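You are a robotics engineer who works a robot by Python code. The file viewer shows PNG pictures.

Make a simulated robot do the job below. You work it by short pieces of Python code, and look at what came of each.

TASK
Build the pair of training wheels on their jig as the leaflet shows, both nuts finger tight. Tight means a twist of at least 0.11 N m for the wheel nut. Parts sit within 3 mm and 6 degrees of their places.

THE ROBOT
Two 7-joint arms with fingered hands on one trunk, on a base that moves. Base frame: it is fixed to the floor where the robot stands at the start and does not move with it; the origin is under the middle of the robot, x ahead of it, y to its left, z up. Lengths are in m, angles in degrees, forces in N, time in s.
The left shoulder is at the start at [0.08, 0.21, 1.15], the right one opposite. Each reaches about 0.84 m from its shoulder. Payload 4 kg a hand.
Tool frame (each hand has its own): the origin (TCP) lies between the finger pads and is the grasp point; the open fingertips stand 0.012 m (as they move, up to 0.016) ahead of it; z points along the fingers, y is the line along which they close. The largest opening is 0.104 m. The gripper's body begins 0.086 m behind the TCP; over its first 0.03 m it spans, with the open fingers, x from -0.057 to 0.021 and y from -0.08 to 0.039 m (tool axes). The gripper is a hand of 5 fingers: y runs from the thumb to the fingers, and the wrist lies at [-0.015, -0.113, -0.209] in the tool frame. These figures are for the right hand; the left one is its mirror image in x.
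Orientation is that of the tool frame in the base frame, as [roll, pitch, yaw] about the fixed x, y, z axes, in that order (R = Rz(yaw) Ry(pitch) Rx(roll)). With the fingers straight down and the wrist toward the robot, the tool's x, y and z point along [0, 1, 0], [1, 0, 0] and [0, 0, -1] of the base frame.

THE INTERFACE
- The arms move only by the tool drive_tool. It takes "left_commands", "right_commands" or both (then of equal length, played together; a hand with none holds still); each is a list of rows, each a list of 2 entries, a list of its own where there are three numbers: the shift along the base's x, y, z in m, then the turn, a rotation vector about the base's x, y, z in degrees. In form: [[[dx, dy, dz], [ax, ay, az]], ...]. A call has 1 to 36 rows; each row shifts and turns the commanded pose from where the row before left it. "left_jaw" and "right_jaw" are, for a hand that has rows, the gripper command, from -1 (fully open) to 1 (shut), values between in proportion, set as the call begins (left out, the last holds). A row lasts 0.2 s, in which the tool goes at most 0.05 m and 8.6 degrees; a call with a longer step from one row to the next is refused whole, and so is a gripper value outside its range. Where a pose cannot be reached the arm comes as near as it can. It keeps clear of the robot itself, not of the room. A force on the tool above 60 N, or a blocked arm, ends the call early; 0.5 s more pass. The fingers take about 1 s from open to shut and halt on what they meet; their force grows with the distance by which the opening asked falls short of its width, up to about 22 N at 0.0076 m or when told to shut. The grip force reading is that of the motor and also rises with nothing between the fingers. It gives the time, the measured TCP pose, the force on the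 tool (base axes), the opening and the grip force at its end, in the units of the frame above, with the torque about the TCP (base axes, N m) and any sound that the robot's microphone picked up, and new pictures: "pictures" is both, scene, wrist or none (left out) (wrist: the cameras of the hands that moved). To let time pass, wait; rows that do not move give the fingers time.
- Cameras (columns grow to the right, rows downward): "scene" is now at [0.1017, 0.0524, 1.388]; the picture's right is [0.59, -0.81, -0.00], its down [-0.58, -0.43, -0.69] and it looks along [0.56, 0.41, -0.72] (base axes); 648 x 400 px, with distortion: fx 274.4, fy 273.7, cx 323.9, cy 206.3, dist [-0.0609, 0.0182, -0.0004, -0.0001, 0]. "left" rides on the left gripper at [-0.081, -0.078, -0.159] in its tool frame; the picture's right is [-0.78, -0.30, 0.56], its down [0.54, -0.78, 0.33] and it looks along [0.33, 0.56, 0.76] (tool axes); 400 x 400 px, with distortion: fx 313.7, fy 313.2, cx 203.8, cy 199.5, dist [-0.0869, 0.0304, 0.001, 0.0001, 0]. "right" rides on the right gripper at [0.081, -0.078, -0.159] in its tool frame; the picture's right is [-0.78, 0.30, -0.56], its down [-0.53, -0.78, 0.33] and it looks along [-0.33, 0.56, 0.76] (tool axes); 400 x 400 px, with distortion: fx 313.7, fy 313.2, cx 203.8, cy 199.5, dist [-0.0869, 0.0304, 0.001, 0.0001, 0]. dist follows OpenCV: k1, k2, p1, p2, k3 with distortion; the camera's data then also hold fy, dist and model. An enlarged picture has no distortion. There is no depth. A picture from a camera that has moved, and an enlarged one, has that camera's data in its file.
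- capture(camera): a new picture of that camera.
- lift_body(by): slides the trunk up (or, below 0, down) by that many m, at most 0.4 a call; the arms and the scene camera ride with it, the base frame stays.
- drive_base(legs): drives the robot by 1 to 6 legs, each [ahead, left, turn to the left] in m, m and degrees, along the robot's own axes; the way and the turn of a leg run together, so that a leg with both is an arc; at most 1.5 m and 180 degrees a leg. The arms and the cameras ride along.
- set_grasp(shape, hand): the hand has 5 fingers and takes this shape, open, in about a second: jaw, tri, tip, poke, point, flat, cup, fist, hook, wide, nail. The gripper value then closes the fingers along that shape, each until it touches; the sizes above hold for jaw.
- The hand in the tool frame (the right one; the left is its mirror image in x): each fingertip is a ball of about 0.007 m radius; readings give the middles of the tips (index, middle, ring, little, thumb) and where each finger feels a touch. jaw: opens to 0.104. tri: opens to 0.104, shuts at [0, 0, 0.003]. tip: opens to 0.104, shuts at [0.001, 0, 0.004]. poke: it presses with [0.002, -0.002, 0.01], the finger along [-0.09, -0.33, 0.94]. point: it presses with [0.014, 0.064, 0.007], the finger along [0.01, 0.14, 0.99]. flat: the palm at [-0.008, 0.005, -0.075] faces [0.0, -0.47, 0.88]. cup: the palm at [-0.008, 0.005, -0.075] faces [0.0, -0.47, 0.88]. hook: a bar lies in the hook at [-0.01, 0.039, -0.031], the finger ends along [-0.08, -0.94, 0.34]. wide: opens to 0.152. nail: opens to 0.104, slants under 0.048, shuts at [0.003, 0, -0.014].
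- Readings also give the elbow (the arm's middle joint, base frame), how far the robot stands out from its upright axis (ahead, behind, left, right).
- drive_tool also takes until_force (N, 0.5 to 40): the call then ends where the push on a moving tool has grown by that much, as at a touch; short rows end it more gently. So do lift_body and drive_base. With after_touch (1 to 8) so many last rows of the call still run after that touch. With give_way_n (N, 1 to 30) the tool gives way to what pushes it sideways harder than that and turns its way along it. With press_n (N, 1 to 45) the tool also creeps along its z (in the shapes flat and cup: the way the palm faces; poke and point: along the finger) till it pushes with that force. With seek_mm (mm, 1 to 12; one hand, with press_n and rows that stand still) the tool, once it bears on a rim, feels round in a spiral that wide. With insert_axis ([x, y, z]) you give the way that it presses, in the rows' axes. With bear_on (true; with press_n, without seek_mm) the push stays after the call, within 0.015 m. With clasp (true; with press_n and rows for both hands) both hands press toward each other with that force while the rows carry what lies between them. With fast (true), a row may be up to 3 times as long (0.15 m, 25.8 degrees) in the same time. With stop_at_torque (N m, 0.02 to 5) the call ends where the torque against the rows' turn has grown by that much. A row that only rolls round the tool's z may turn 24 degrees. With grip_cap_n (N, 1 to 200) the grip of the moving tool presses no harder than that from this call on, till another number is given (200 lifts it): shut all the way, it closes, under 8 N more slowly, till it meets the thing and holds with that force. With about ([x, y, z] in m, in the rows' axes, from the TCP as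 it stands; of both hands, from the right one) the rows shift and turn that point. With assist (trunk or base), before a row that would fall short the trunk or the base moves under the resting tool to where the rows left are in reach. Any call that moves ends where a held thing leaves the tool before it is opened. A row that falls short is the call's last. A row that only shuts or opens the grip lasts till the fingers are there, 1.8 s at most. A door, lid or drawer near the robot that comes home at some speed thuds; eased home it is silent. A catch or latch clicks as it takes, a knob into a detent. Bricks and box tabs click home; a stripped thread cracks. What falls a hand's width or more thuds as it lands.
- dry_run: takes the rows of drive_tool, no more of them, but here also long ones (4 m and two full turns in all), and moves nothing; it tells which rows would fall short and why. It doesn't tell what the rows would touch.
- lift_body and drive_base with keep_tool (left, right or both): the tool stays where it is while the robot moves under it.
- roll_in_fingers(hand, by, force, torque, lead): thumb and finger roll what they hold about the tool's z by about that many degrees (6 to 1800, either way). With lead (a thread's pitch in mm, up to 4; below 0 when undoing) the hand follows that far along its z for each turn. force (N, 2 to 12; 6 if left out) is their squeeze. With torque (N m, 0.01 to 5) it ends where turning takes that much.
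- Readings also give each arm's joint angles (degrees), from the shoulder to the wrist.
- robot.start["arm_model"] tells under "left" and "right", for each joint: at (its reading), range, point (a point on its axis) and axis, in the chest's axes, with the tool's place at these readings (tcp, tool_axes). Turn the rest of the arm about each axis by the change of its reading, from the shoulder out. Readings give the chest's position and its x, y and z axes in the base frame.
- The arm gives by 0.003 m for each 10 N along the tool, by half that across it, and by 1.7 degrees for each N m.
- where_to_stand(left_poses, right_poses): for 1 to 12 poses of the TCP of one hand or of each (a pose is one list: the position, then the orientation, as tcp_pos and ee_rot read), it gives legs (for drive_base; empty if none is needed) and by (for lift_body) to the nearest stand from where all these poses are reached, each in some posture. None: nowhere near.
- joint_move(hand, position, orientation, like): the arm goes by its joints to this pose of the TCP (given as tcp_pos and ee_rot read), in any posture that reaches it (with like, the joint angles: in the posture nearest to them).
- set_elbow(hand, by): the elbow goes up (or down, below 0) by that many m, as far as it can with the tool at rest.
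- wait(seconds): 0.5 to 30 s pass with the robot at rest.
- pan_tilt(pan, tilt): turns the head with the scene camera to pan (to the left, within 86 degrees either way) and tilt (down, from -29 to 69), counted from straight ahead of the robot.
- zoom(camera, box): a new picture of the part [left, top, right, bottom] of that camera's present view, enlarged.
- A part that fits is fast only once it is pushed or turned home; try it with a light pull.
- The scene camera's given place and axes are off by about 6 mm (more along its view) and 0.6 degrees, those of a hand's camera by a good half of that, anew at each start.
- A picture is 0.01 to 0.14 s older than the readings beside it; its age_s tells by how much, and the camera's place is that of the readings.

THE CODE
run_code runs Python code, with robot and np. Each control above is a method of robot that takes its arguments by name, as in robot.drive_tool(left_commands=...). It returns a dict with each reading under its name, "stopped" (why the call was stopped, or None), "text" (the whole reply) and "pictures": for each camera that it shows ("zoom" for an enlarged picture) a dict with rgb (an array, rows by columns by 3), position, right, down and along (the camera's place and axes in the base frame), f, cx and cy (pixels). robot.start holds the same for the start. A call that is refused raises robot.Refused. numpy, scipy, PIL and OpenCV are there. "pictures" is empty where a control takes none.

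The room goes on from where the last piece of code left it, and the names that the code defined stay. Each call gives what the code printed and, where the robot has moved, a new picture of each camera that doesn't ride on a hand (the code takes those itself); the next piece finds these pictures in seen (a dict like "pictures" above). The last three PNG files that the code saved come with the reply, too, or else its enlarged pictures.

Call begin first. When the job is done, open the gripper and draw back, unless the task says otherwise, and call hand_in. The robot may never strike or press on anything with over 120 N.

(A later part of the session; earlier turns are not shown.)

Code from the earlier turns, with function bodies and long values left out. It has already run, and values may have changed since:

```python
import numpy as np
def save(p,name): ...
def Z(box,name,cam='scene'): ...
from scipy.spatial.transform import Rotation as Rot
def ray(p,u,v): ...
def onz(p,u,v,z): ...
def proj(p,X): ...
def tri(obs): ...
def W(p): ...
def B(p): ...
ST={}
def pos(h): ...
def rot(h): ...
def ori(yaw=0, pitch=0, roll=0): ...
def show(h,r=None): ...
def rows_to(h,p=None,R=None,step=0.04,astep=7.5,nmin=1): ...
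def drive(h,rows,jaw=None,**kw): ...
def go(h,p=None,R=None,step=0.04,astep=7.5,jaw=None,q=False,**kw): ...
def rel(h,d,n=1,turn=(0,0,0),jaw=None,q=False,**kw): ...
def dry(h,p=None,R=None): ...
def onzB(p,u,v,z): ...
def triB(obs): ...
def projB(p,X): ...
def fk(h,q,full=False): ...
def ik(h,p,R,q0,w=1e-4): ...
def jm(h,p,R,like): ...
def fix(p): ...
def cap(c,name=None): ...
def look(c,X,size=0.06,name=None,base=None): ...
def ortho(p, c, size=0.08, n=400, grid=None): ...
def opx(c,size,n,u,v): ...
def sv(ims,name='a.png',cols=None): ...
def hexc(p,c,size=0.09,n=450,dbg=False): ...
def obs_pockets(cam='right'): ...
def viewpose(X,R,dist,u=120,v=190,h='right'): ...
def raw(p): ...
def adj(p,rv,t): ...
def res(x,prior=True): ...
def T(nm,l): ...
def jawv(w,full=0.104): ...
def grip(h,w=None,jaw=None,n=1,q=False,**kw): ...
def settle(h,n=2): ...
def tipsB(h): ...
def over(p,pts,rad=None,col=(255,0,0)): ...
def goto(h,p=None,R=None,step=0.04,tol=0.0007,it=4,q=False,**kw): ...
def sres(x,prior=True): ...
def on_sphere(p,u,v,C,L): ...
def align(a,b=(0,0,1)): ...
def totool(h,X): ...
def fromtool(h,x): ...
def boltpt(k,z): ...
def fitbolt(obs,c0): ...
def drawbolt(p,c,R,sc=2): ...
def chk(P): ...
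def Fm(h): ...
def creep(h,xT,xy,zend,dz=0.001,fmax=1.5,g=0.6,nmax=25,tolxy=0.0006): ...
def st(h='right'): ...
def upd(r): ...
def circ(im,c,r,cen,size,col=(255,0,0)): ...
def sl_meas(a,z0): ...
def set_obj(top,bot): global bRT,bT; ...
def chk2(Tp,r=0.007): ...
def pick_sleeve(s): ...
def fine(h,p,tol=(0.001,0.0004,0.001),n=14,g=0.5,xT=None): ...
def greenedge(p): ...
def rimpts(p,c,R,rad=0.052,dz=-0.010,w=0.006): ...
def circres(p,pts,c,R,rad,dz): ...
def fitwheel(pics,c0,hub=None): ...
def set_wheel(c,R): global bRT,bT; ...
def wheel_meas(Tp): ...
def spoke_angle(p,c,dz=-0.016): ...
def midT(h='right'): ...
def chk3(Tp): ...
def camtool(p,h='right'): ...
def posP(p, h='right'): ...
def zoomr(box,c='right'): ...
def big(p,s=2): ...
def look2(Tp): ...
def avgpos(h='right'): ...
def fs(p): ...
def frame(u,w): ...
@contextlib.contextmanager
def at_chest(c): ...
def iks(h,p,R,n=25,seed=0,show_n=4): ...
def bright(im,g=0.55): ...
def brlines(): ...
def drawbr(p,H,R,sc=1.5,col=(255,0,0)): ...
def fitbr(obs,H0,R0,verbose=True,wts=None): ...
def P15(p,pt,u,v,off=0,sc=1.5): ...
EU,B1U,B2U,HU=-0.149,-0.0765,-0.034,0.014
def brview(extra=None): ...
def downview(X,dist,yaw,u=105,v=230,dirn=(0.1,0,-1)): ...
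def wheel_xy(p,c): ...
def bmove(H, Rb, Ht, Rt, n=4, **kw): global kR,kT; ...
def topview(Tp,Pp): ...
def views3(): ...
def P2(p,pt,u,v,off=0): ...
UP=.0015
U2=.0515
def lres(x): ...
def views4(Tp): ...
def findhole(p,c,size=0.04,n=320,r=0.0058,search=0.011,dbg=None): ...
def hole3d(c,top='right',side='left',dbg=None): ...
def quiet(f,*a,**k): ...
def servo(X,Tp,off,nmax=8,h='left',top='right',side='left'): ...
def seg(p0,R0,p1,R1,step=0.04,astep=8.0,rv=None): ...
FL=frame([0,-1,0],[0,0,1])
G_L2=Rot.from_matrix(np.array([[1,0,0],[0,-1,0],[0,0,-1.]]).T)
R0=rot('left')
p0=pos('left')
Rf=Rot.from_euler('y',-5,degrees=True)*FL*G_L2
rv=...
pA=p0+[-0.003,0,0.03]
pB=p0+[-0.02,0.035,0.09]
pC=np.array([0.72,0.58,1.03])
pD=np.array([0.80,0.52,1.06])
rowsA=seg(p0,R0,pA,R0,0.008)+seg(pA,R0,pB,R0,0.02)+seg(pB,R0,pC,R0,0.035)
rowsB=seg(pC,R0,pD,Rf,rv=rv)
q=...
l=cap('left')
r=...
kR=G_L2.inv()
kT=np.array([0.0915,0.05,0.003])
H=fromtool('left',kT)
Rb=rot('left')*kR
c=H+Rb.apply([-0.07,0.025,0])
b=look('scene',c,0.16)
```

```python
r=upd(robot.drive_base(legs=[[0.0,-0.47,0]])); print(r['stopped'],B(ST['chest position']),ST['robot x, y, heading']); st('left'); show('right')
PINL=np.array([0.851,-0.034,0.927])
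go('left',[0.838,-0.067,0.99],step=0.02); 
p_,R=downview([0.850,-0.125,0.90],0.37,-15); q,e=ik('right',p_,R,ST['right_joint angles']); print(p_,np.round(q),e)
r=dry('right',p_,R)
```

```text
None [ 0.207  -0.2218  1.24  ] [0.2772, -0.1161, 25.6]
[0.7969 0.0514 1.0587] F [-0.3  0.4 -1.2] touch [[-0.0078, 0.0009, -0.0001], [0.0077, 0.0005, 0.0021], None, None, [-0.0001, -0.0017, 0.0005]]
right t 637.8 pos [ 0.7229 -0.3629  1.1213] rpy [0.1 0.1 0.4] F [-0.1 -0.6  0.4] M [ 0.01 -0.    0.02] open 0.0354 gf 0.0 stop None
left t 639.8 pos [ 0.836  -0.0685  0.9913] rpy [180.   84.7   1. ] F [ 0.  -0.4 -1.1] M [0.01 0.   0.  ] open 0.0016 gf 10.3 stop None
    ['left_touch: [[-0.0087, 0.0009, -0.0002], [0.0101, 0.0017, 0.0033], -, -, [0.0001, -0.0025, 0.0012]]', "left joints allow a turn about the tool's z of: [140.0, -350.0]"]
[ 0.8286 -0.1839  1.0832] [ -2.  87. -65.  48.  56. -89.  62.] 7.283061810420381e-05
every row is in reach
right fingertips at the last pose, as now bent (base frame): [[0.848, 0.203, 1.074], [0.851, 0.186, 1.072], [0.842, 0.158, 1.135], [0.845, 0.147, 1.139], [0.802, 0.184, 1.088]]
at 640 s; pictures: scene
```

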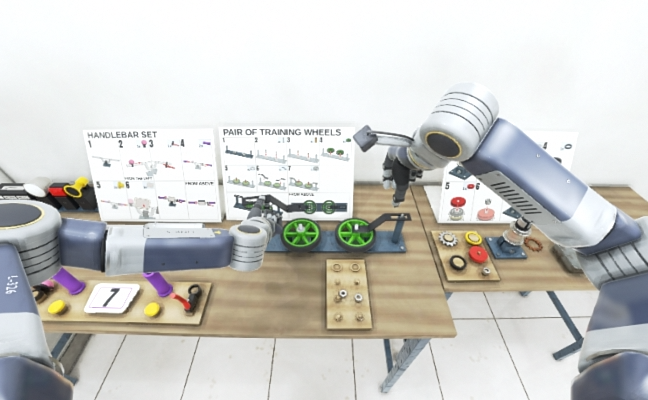

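```python
p_,R=downview([0.850,-0.145,0.90],0.37,-15,u=120,v=240)
go('right',p_,R,step=0.03); settle('left')
H=fromtool('left',kT); Rb=rot('left')*kR; c=H+Rb.apply([-0.065,0.025,0])
a2=look('right',c,0.20); b=look('scene',c,0.13)
sv([big(dict(rgb=bright(a2)),2),bright(cap('right'))],'a.png'); sv([big(dict(rgb=bright(b)),2)],'b.png')
```

```text
right t 642.3 pos [ 0.8358 -0.1949  1.0789] rpy [ 12.5  15.7 -11.7] F [-0.8  0.9 -0.3] M [-0.03  0.    0.05] open 0.0354 gf 0.1 stop None
    ['left_touch: [[-0.0088, 0.0009, 0.0013], [0.0094, 0.0018, 0.0031], -, -, [0.0006, -0.0022, 0.0008]]', "right joints allow a turn about the tool's z of: [40.0, -90.0]"]
at 643 s; pictures: scene, a.png, b.png
```

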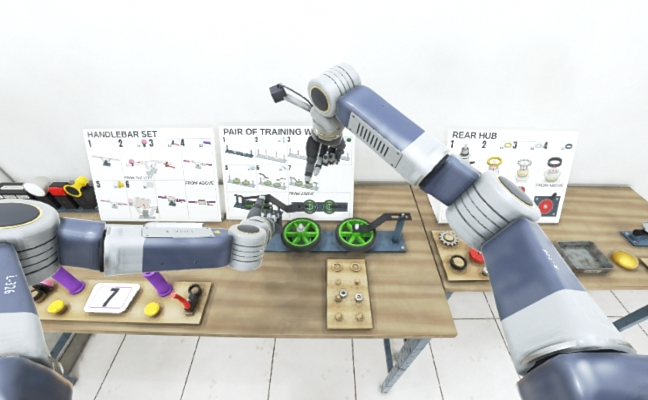

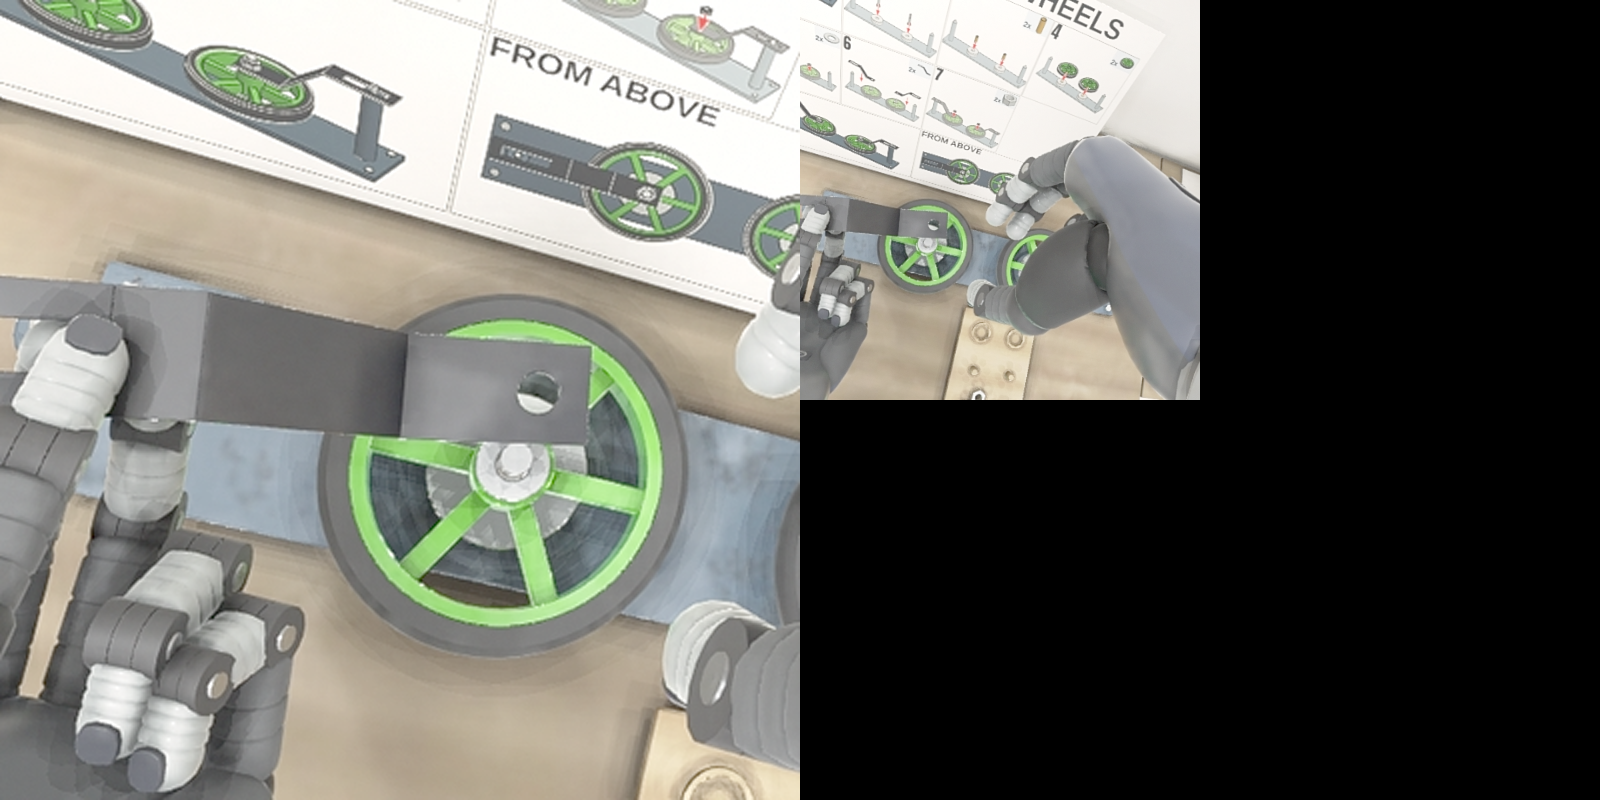

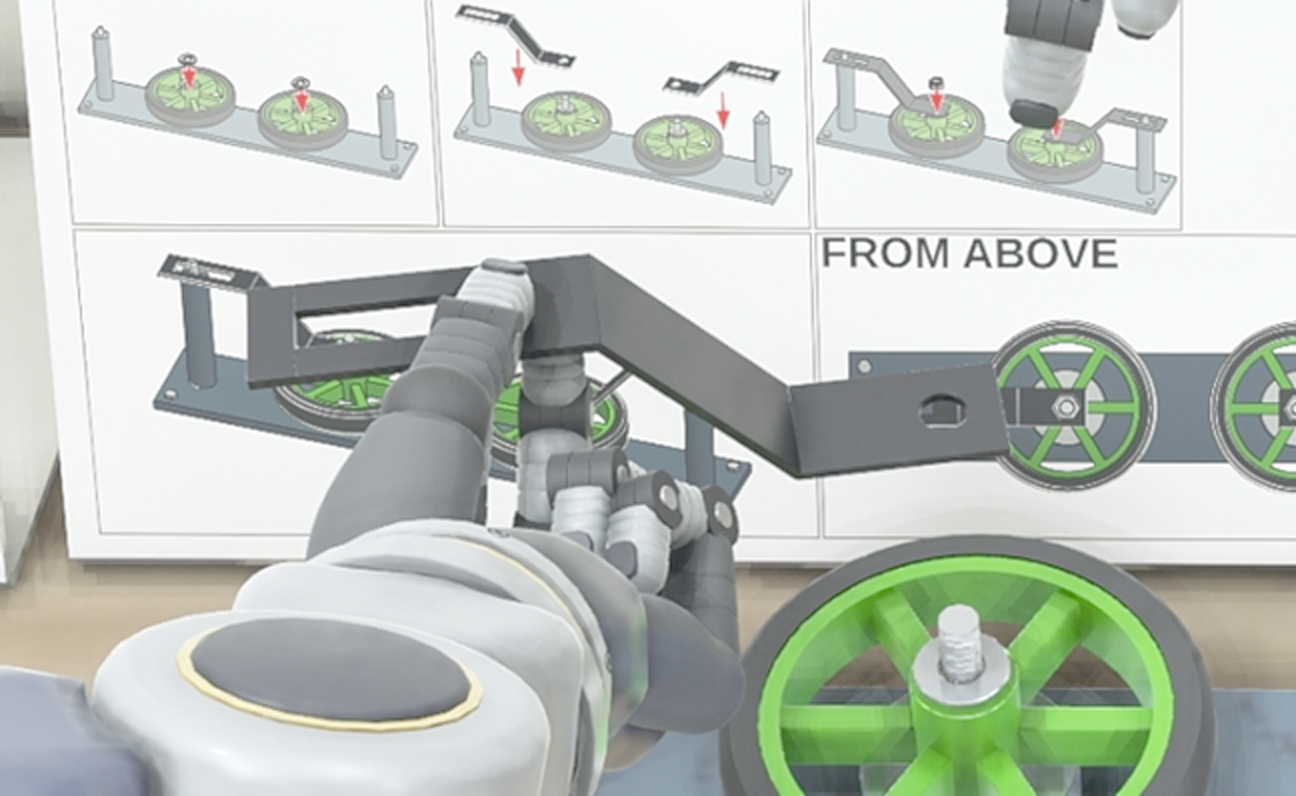

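```python
ob=[P2(a2,[HU,UP,-.014],591,346),P2(a2,[HU,UP,.014],588,443),P2(a2,[0,UP,0],539,392),P2(a2,[B2U+.0007,UP,-.014],408,334),P2(a2,[B2U+.0007,UP,.014],401,436),P2(a2,[B1U+.0007,U2,-.014],208,291),P2(a2,[B1U+.0007,U2,.014],196,421),
    P2(b,[HU,UP,-.014],994,363),P2(b,[HU,UP,.014],1009,451),P2(b,[0,UP,0],943,410),P2(b,[B2U+.0007,UP,-.014],790,386),P2(b,[B2U+.0007,UP,.014],801,471),P2(b,[B1U+.0007,U2,-.014],588,254),P2(b,[B1U+.0007,U2,.014],602,343),P2(b,[EU,U2,-.014],248,290),P2(b,[EU,U2,.014],249,383)]
H,Rb=fitbr(ob,H,Rb)
wL_=wheel_xy(a2,[0.850,-0.159,0.8615]); wL2=wheel_xy(look('scene',[0.85,-0.159,0.85],0.12),[0.850,-0.159,0.8615]); print('tip top cam',onzB(a2,514/2,462/2,0.8815),'scene',onzB(b,958/2,622/2,0.8815))
TL=np.r_[wL_[:2],0.8815]
FLj=Rot.from_euler('z',-0.45,degrees=True)*FL
r=bmove(H,Rb,np.r_[TL[:2],0.915],FLj,6)
p_,R=downview([0.850,-0.115,0.90],0.37,-15,u=125,v=240); go('right',p_,R,step=0.03,q=True); settle('left')
def views5(Tp):
    H=fromtool('left',kT); Rb=rot('left')*kR; c=H+Rb.apply([-0.065,0.025,0]); print('H',H,'F',np.round(Fm('left'),1))
    a=look('right',Tp,0.05); a2=look('right',c,0.20); b=look('scene',c,0.12)
    sv([circ(bright(ortho(a,Tp,0.04,600,0.005)),Tp,0.0049,Tp,0.04),drawbr(a2,H,Rb)],'a.png'); sv([drawbr(b,H,Rb,2)],'b.png'); return a,a2,b
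a,a2,b=views5(TL)
```

```text
res [-0.5 -0.6 -1.1  0.5 -1.  -0.2  0.7 -0.3  0.4  0.7 -0.2 -0.1 -0.5 -0.  -0.5 -0.3  0.6 -0.5 -0.2  0.4  0.5 -0.3  1.4  0.6  0.4 -0.2 -0.3  0.2 -0.
 -0.2  0.1 -0. ]
H [ 0.8622 -0.1572  0.9402] u [ 0.2055 -0.9777 -0.0436] w [-0.0425 -0.0535  0.9977]
wheel [ 0.8483 -0.159   0.8615] 77 0.20822490114711073
wheel [ 0.8492 -0.1585  0.8615] 90 0.09507953647585941
tip top cam [ 0.8475 -0.1589  0.8815] scene [ 0.8496 -0.1584  0.8815]
left t 644.4 pos [ 0.8449 -0.063   0.9608] rpy [132.   86.  -59.2] F [-0.5  0.2 -1.3] M [ 0.02  0.02 -0.01] open 0.0016 gf 10.4 stop None
    ['left_touch: [[-0.0086, 0.0013, 0.0015], [0.0093, 0.0023, 0.0028], -, -, [0.0009, -0.002, 0.0011]]', "left joints allow a turn about the tool's z of: [160.0, -330.0]"]
H [ 0.8495 -0.1579  0.9127] F [ 0.3 -0.1 -1. ]
at 646 s; pictures: scene, a.png, b.png
```

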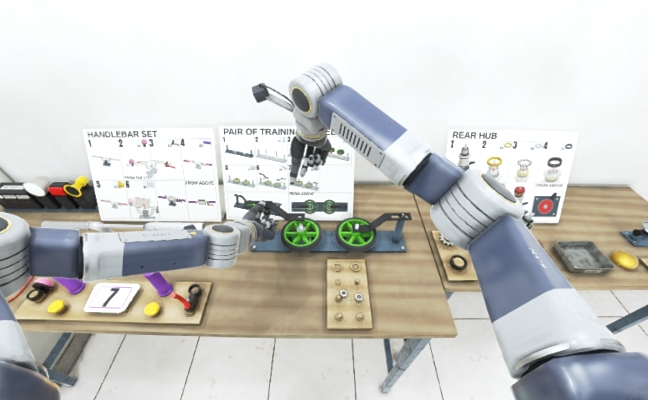

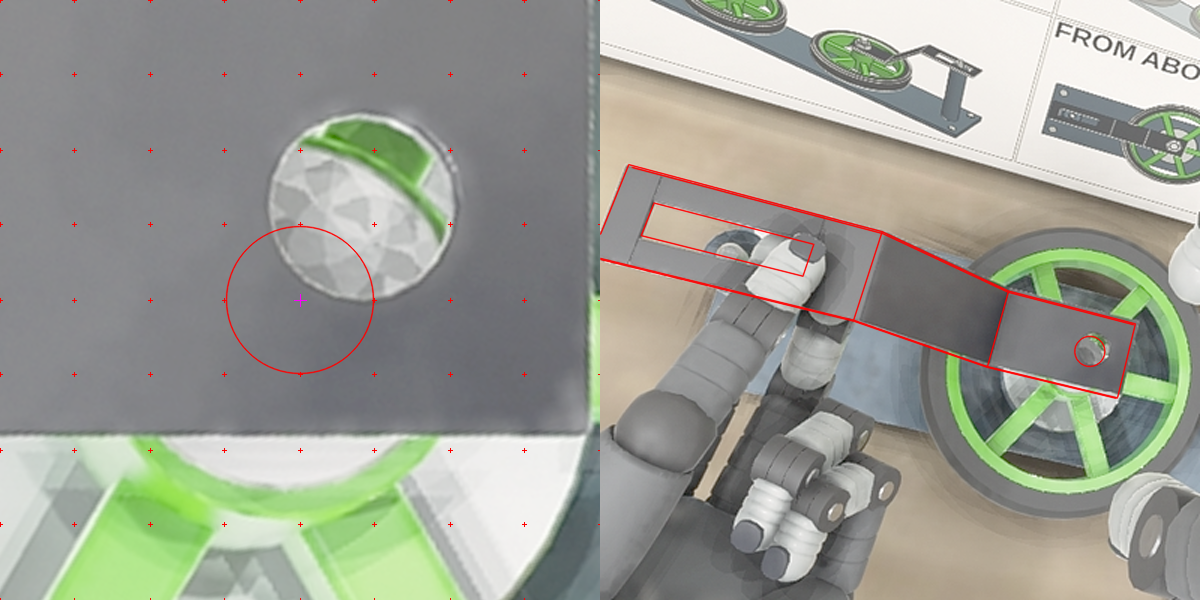

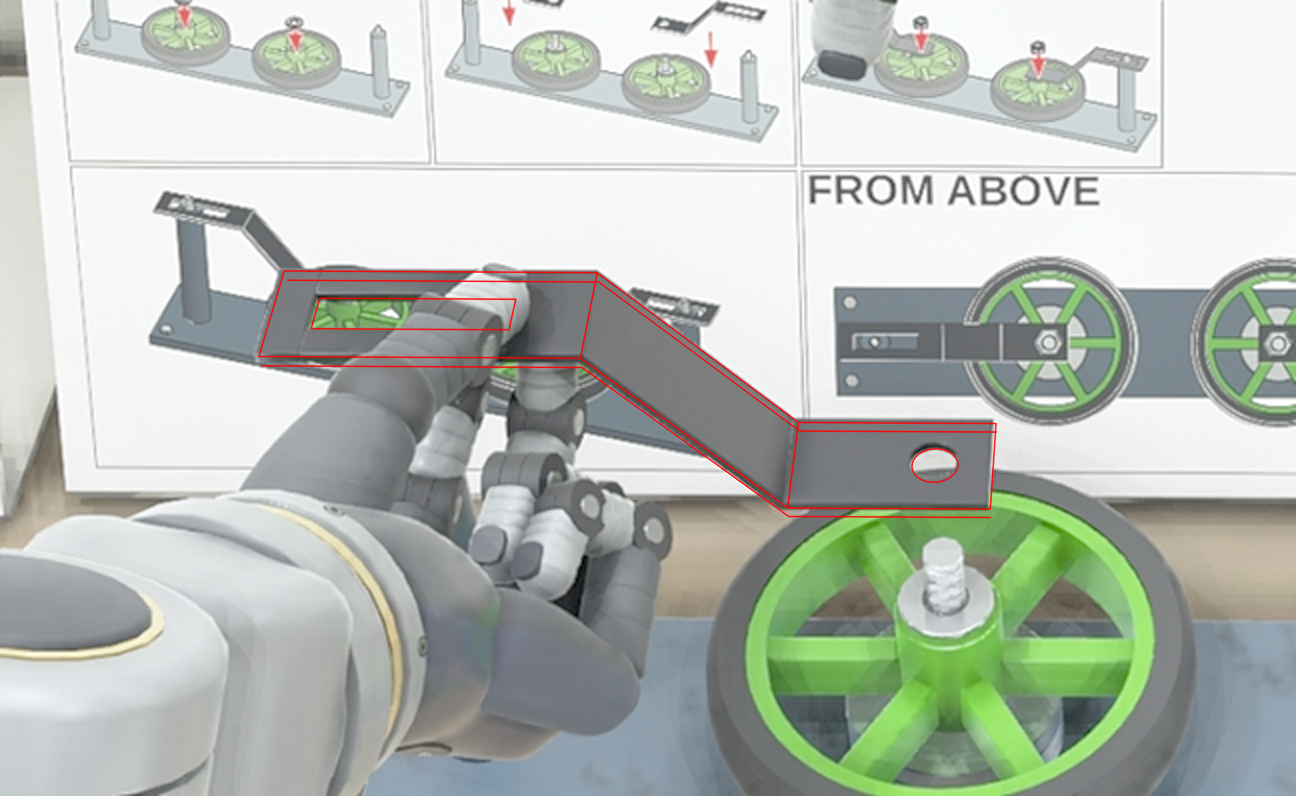

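```python
print('pin',onzB(a2,130/1.5,251/1.5,0.927),'slot ends',onzB(a2,48/1.5,221/1.5,0.9645),onzB(a2,210/1.5,262/1.5,0.9645),'wheel',wheel_xy(a2,TL-[0,0,0.02]))
r=rel('left',[-0.001,-0.0005,-0.021],7,until_force=2.5,q=True); print(r['stopped']); settle('left')
dbg=[]; X,e,sa,sl,pa=hole3d(TL+[0,0,0.012],'right','scene',dbg=dbg); print(X,e,sa,sl); a,a2,b=views5(TL); sv(dbg,'c.png')
```

```text
wheel [ 0.8486 -0.1598  0.8615] 71 0.1274591149675897
pin [ 0.852  -0.0341  0.927 ] slot ends [ 0.85   -0.0196  0.9645] [ 0.8497 -0.065   0.9645] wheel [ 0.8486 -0.1598  0.8615]
None
[ 0.8555 -0.1581  0.8896] 0.0008 9.334232330322266 11.331216812133789
H [ 0.8513 -0.1596  0.8906] F [-0.2  0.1 -1. ]
at 648 s; pictures: scene, a.png, b.png, c.png
```

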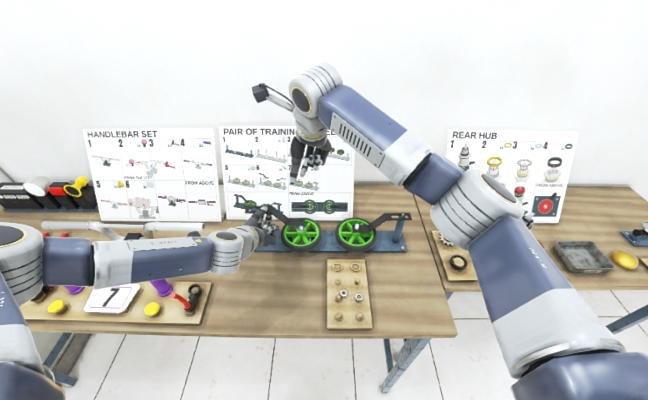

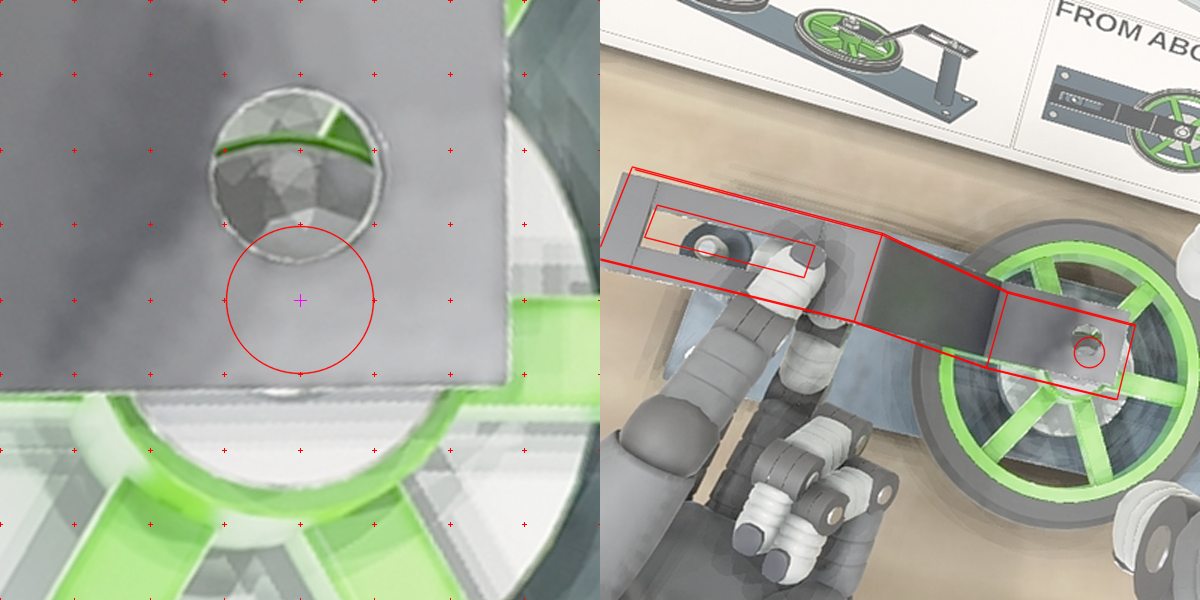

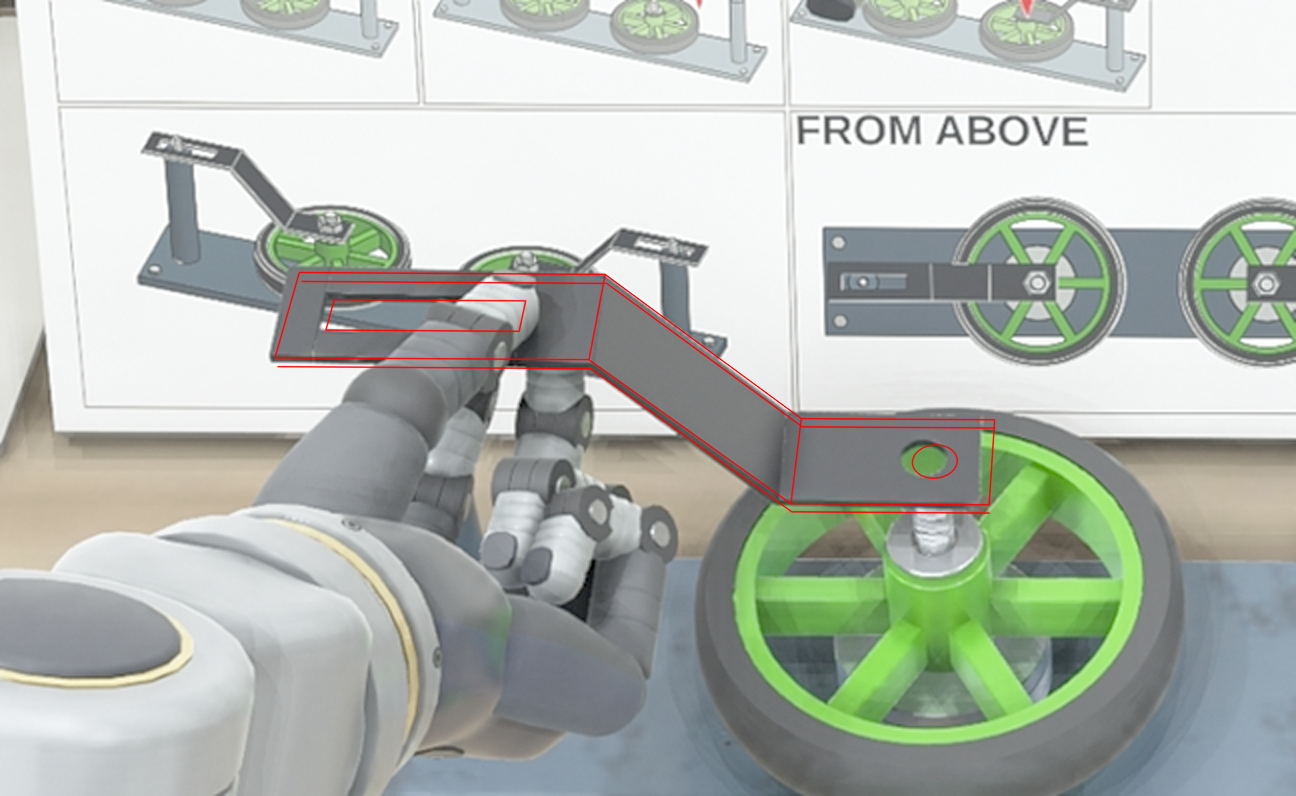

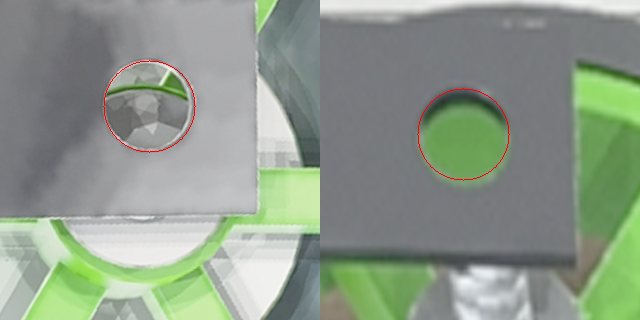

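```python
pin=onzB(a2,107/1.5,247/1.5,0.927); se=onzB(a2,44.5/1.5,228.5/1.5,X[2]+0.05); w=wheel_xy(a2,TL-[0,0,0.02]); print(pin,se,X)
ang=lambda v: np.degrees(np.arctan2(v[1],v[0]))
dyaw=ang(pin-w)-ang(se-X); print(dyaw)
Rb=Rot.from_euler('z',ang(se-X)-90,degrees=True)*FL
r=bmove(X-[0,0,0.0015],Rb,np.r_[w[:2],0.8875],Rot.from_euler('z',dyaw,degrees=True)*Rb,4,q=True); settle('left')
X=servo(np.r_[w[:2],0.889],TL,np.array([-0.0002,0.0002]),nmax=6,side='scene')
import shutil; shutil.copy('b.png','c.png')
a,a2,b=views5(TL)
```

```text
wheel [ 0.8488 -0.16    0.8615] 66 0.15760622378778905
[ 0.851  -0.0339  0.927 ] [ 0.8504 -0.0192  0.9396] [ 0.8555 -0.1581  0.8896]
-3.145524816844272
0 hole [ 0.8483 -0.1593  0.8898] e [ 0.1 -0. ] gap 5.3 q 0.0009 5.7 12.8 F [-0.2  0.3 -0.9]
1 hole [ 0.8496 -0.1601  0.884 ] e [-1.1  0.7] gap -0.5 q 0.0009 8.3 10.8 F [-0.1 -0.  -0.6]
2 hole [ 0.8497 -0.1589  0.8884] e [-1.2 -0.4] gap 3.9 q 0.0009 -4.3 10.3 F [-0.1  0.1 -1.3]
doubt
H [ 0.8467 -0.1591  0.8874] F [-0.1  0.1 -1.3]
at 652 s; pictures: scene, c.png, a.png, b.png
```

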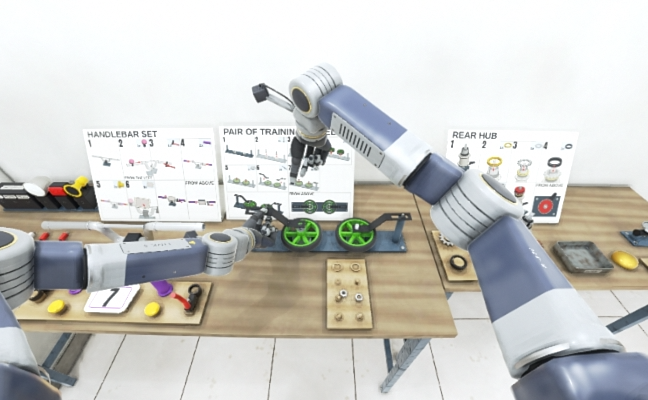

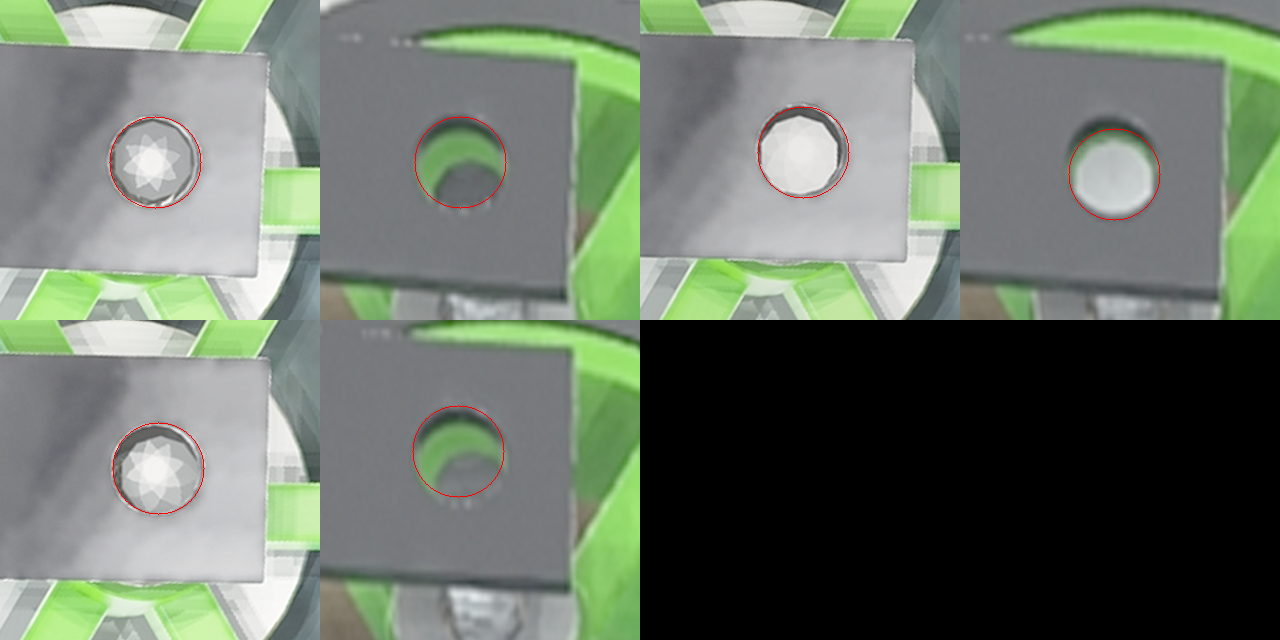

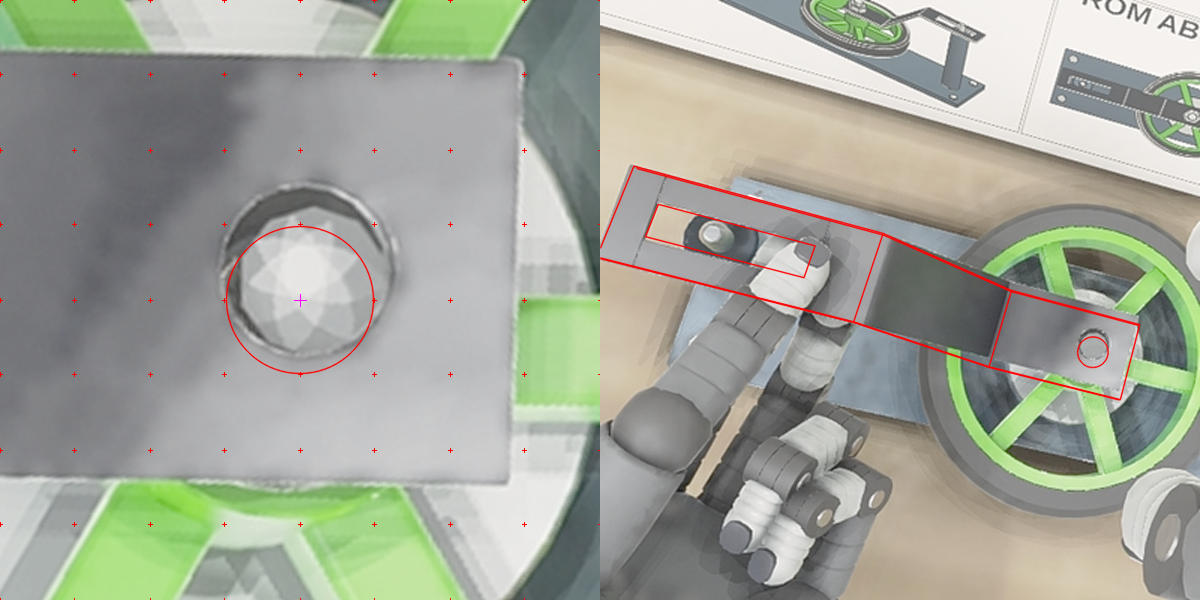

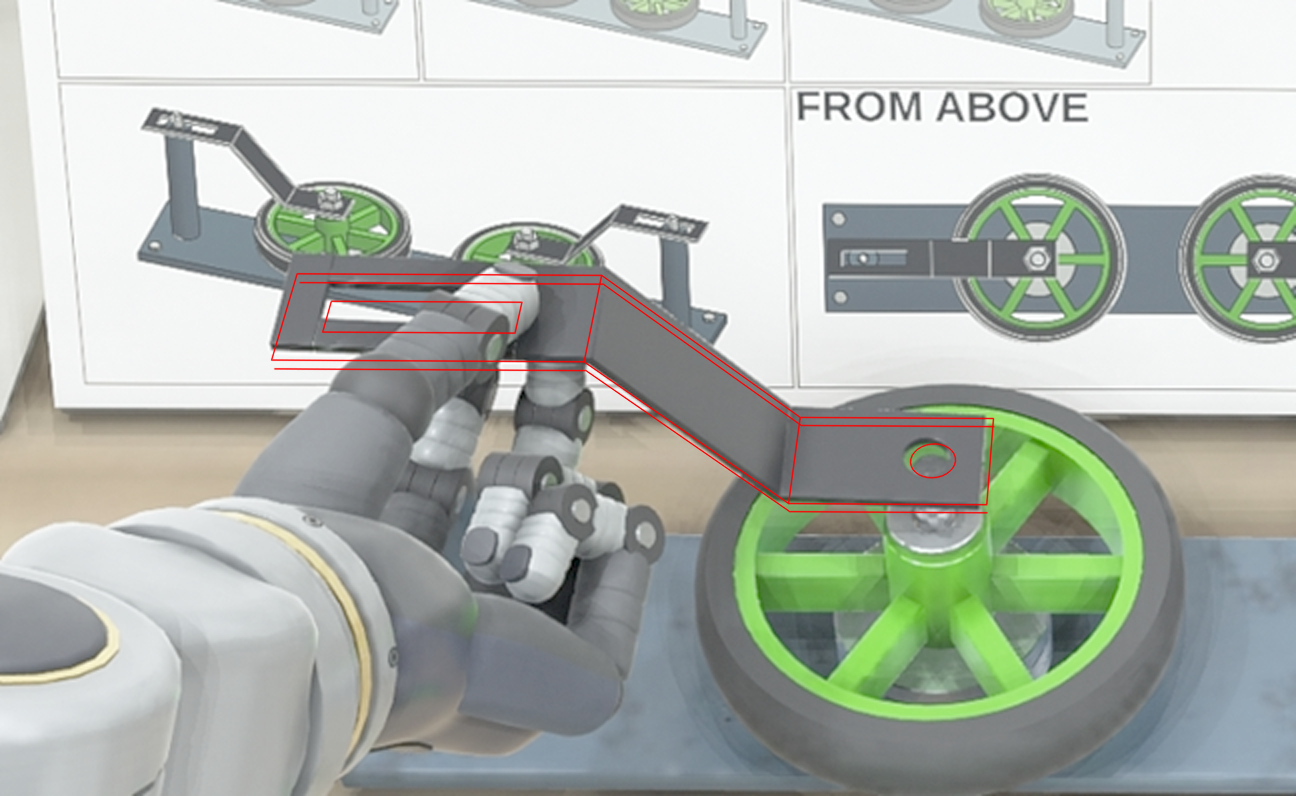

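```python
rel('left',[-0.0002,-0.0005,0],1,q=True); r=rel('left',[0,0,-0.008],5,until_force=2.5,q=True); print(r['stopped']); settle('left'); a,a2,b=views5(TL)
```

```text
None
H [ 0.845  -0.1595  0.8791] F [-0.2 -0.  -0.6]
at 655 s; pictures: scene, a.png, b.png
```

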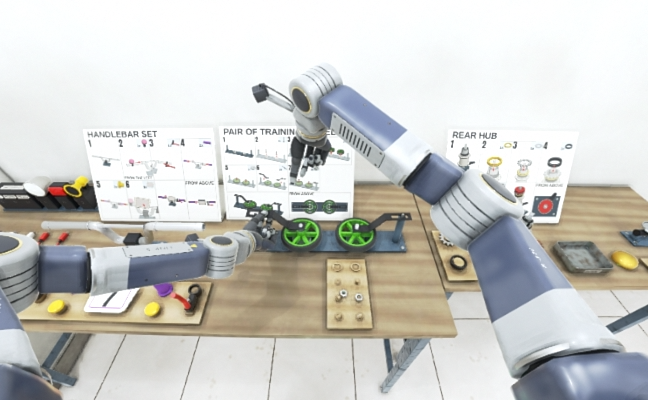

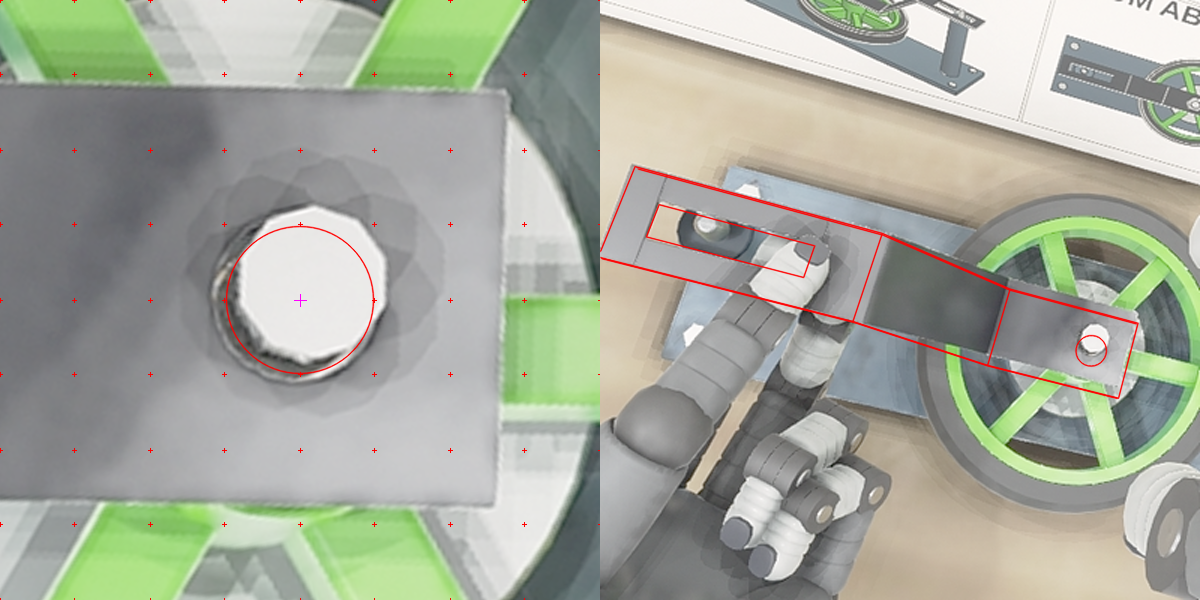

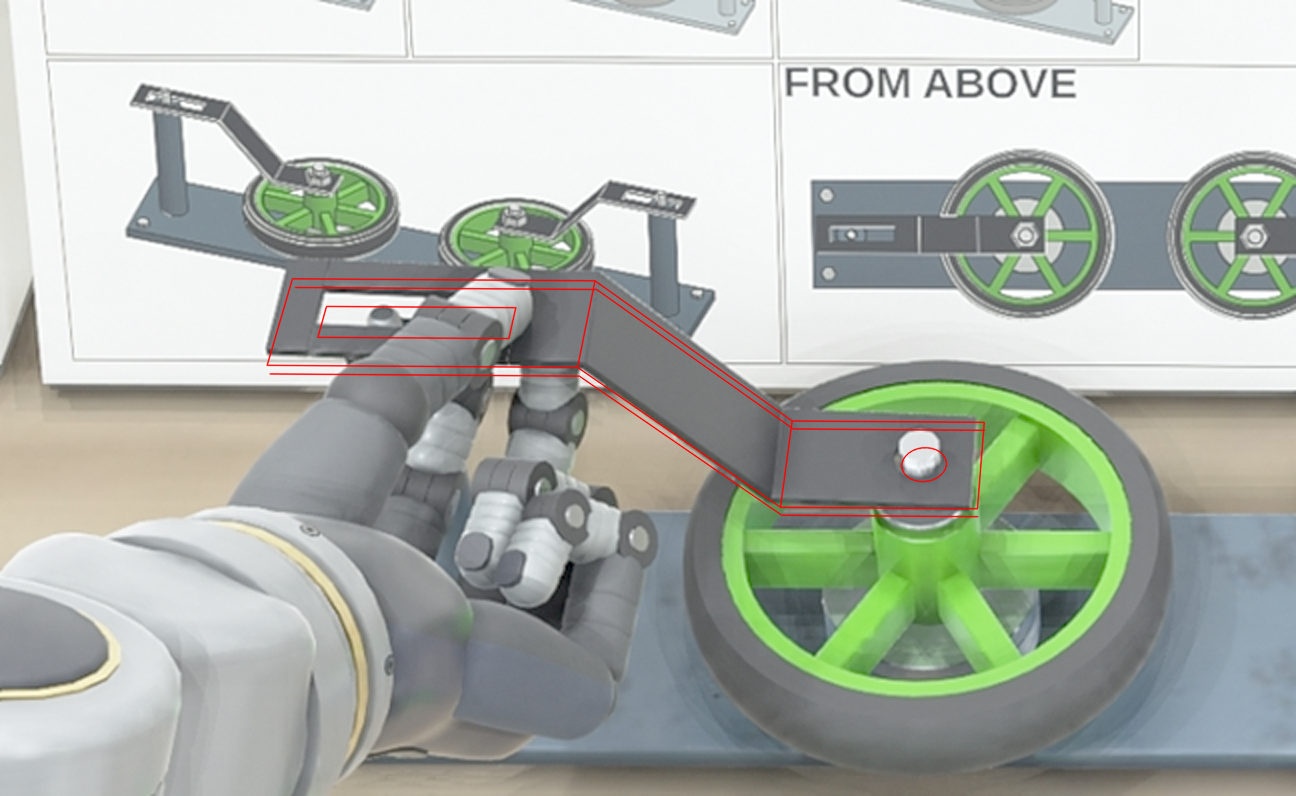

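```python
print(pos('left'), pos('right'))
views5(TL)
```

```text
[ 0.8419 -0.0651  0.9287] [ 0.827  -0.1618  1.0811]
H [ 0.845  -0.1595  0.8791] F [-0.2 -0.  -0.6]
at 655 s; pictures: a.png, b.png
```

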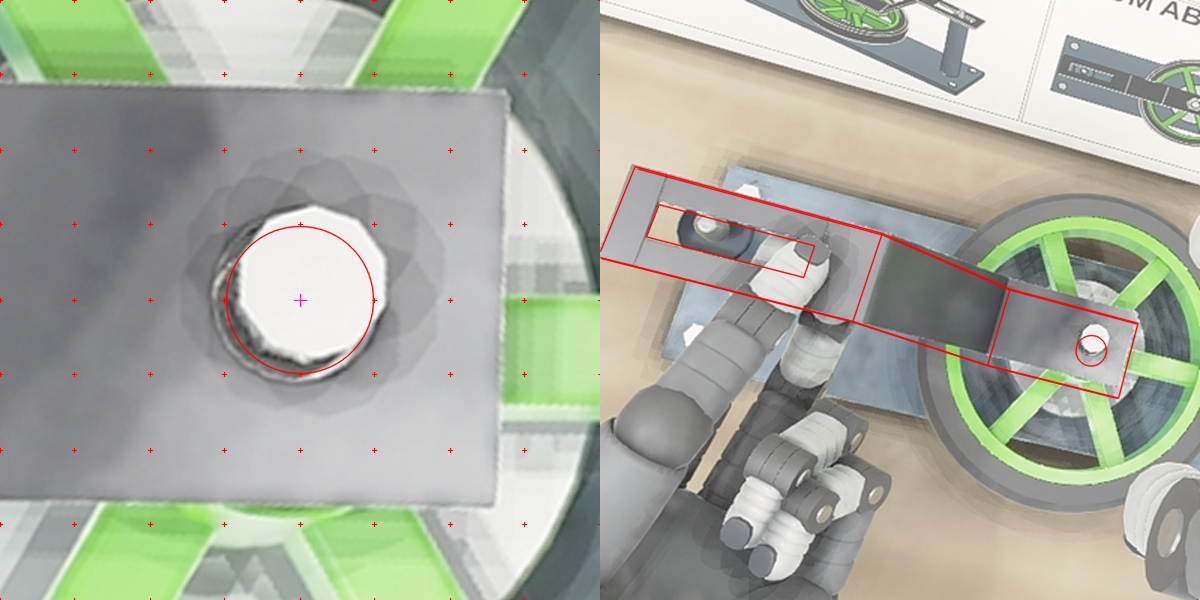

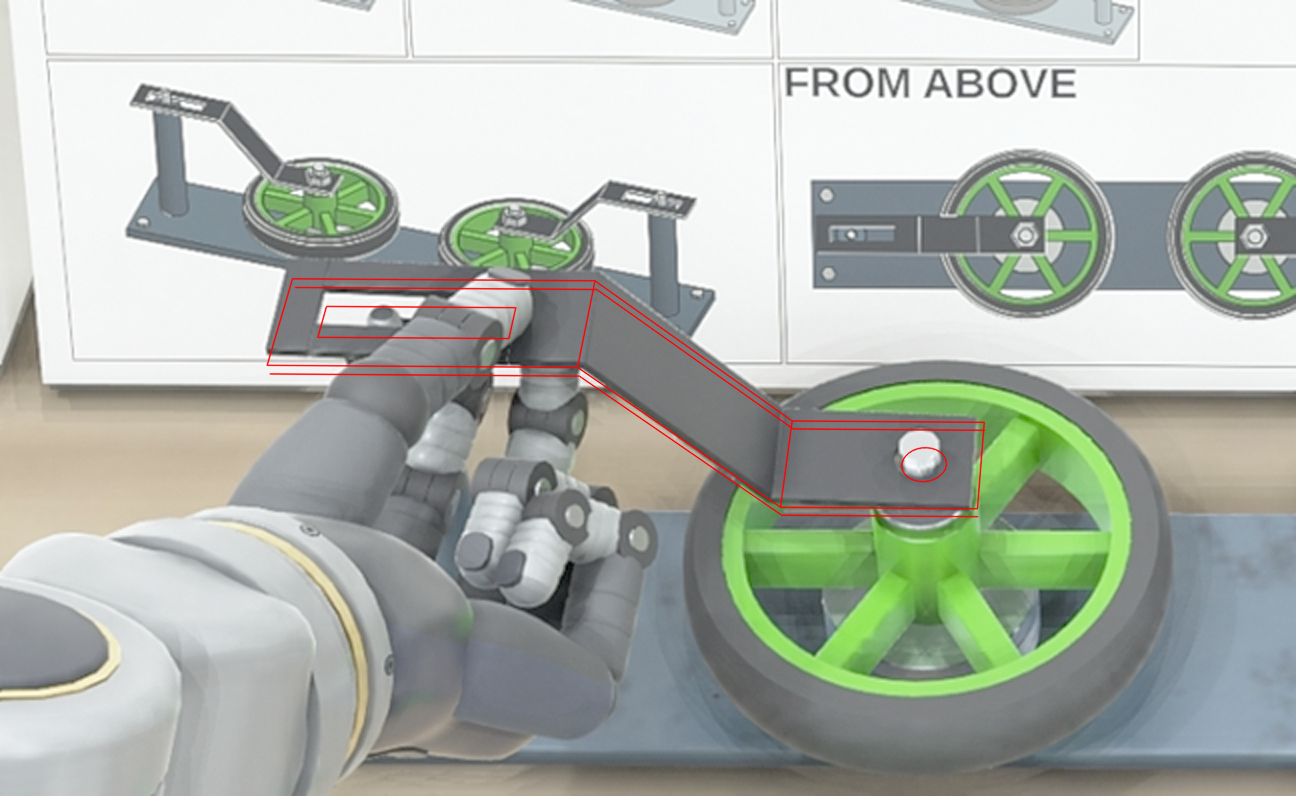

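```python
PL=np.array([0.851,-0.034,0.927])
a=look('right',PL,0.06); print(posP(a))
b=look('scene',PL,0.06)
sv([bright(ortho(a,PL,0.06,600,0.005)),big(b)[100:700,348:948]],'a.png')
```

```text
[ 0.8269 -0.1631  1.0821]
at 655 s; pictures: a.png
```

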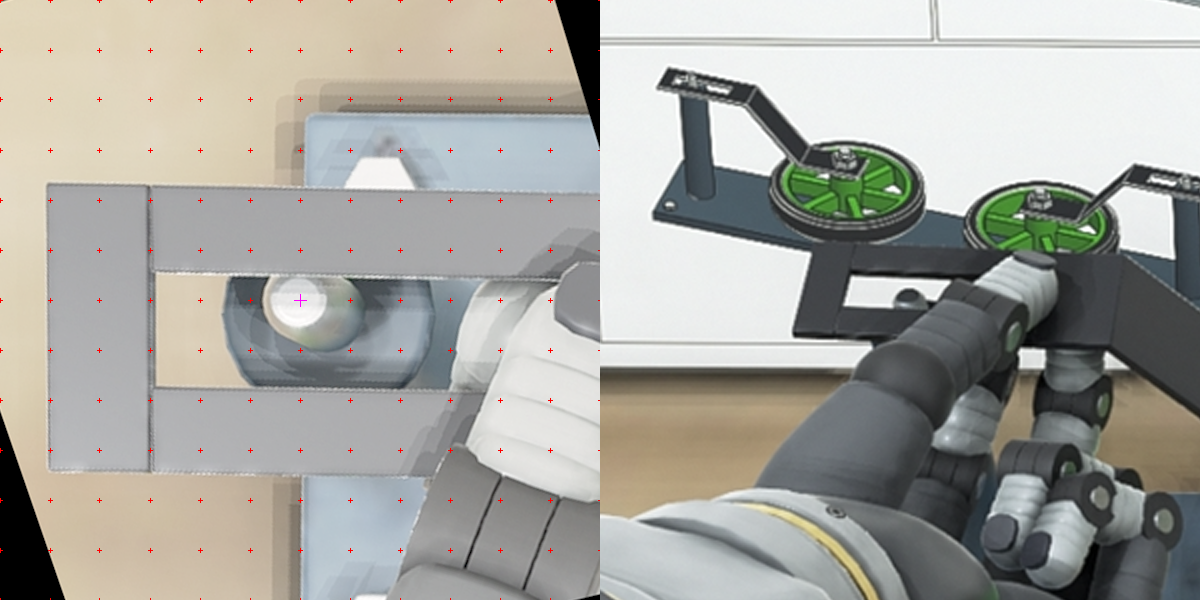

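```python
rel('left',[0.0025,0,0],2,turn=(0,0,-1.5)); settle('left')
def vpin():
    a=look('right',PL,0.06); a1=look('right',TL,0.05); b=look('scene',(PL+TL)/2,0.13)
    print(np.round(Fm('left'),1),pos('left'))
    sv([bright(ortho(a,PL,0.06,600,0.005)),circ(bright(ortho(a1,TL,0.04,600,0.005)),TL,0.0049,TL,0.04)],'a.png'); sv([big(b)],'b.png')
vpin()
```

```text
left t 655.5 pos [ 0.8446 -0.0642  0.9307] rpy [127.6  85.6 -68.3] F [-0.4 -0.2 -1.4] M [ 0.06  0.01 -0.02] open 0.002 gf 9.9 stop None
    ['left_touch: [[-0.0078, 0.0003, 0.0015], [0.0089, 0.0018, 0.0033], -, -, [-0.0002, -0.0018, 0.0011]]', "left joints allow a turn about the tool's z of: [170.0, -330.0]"]
[ 0.3 -0.3 -1. ] [ 0.8451 -0.0643  0.9303]
at 656 s; pictures: scene, a.png, b.png
```

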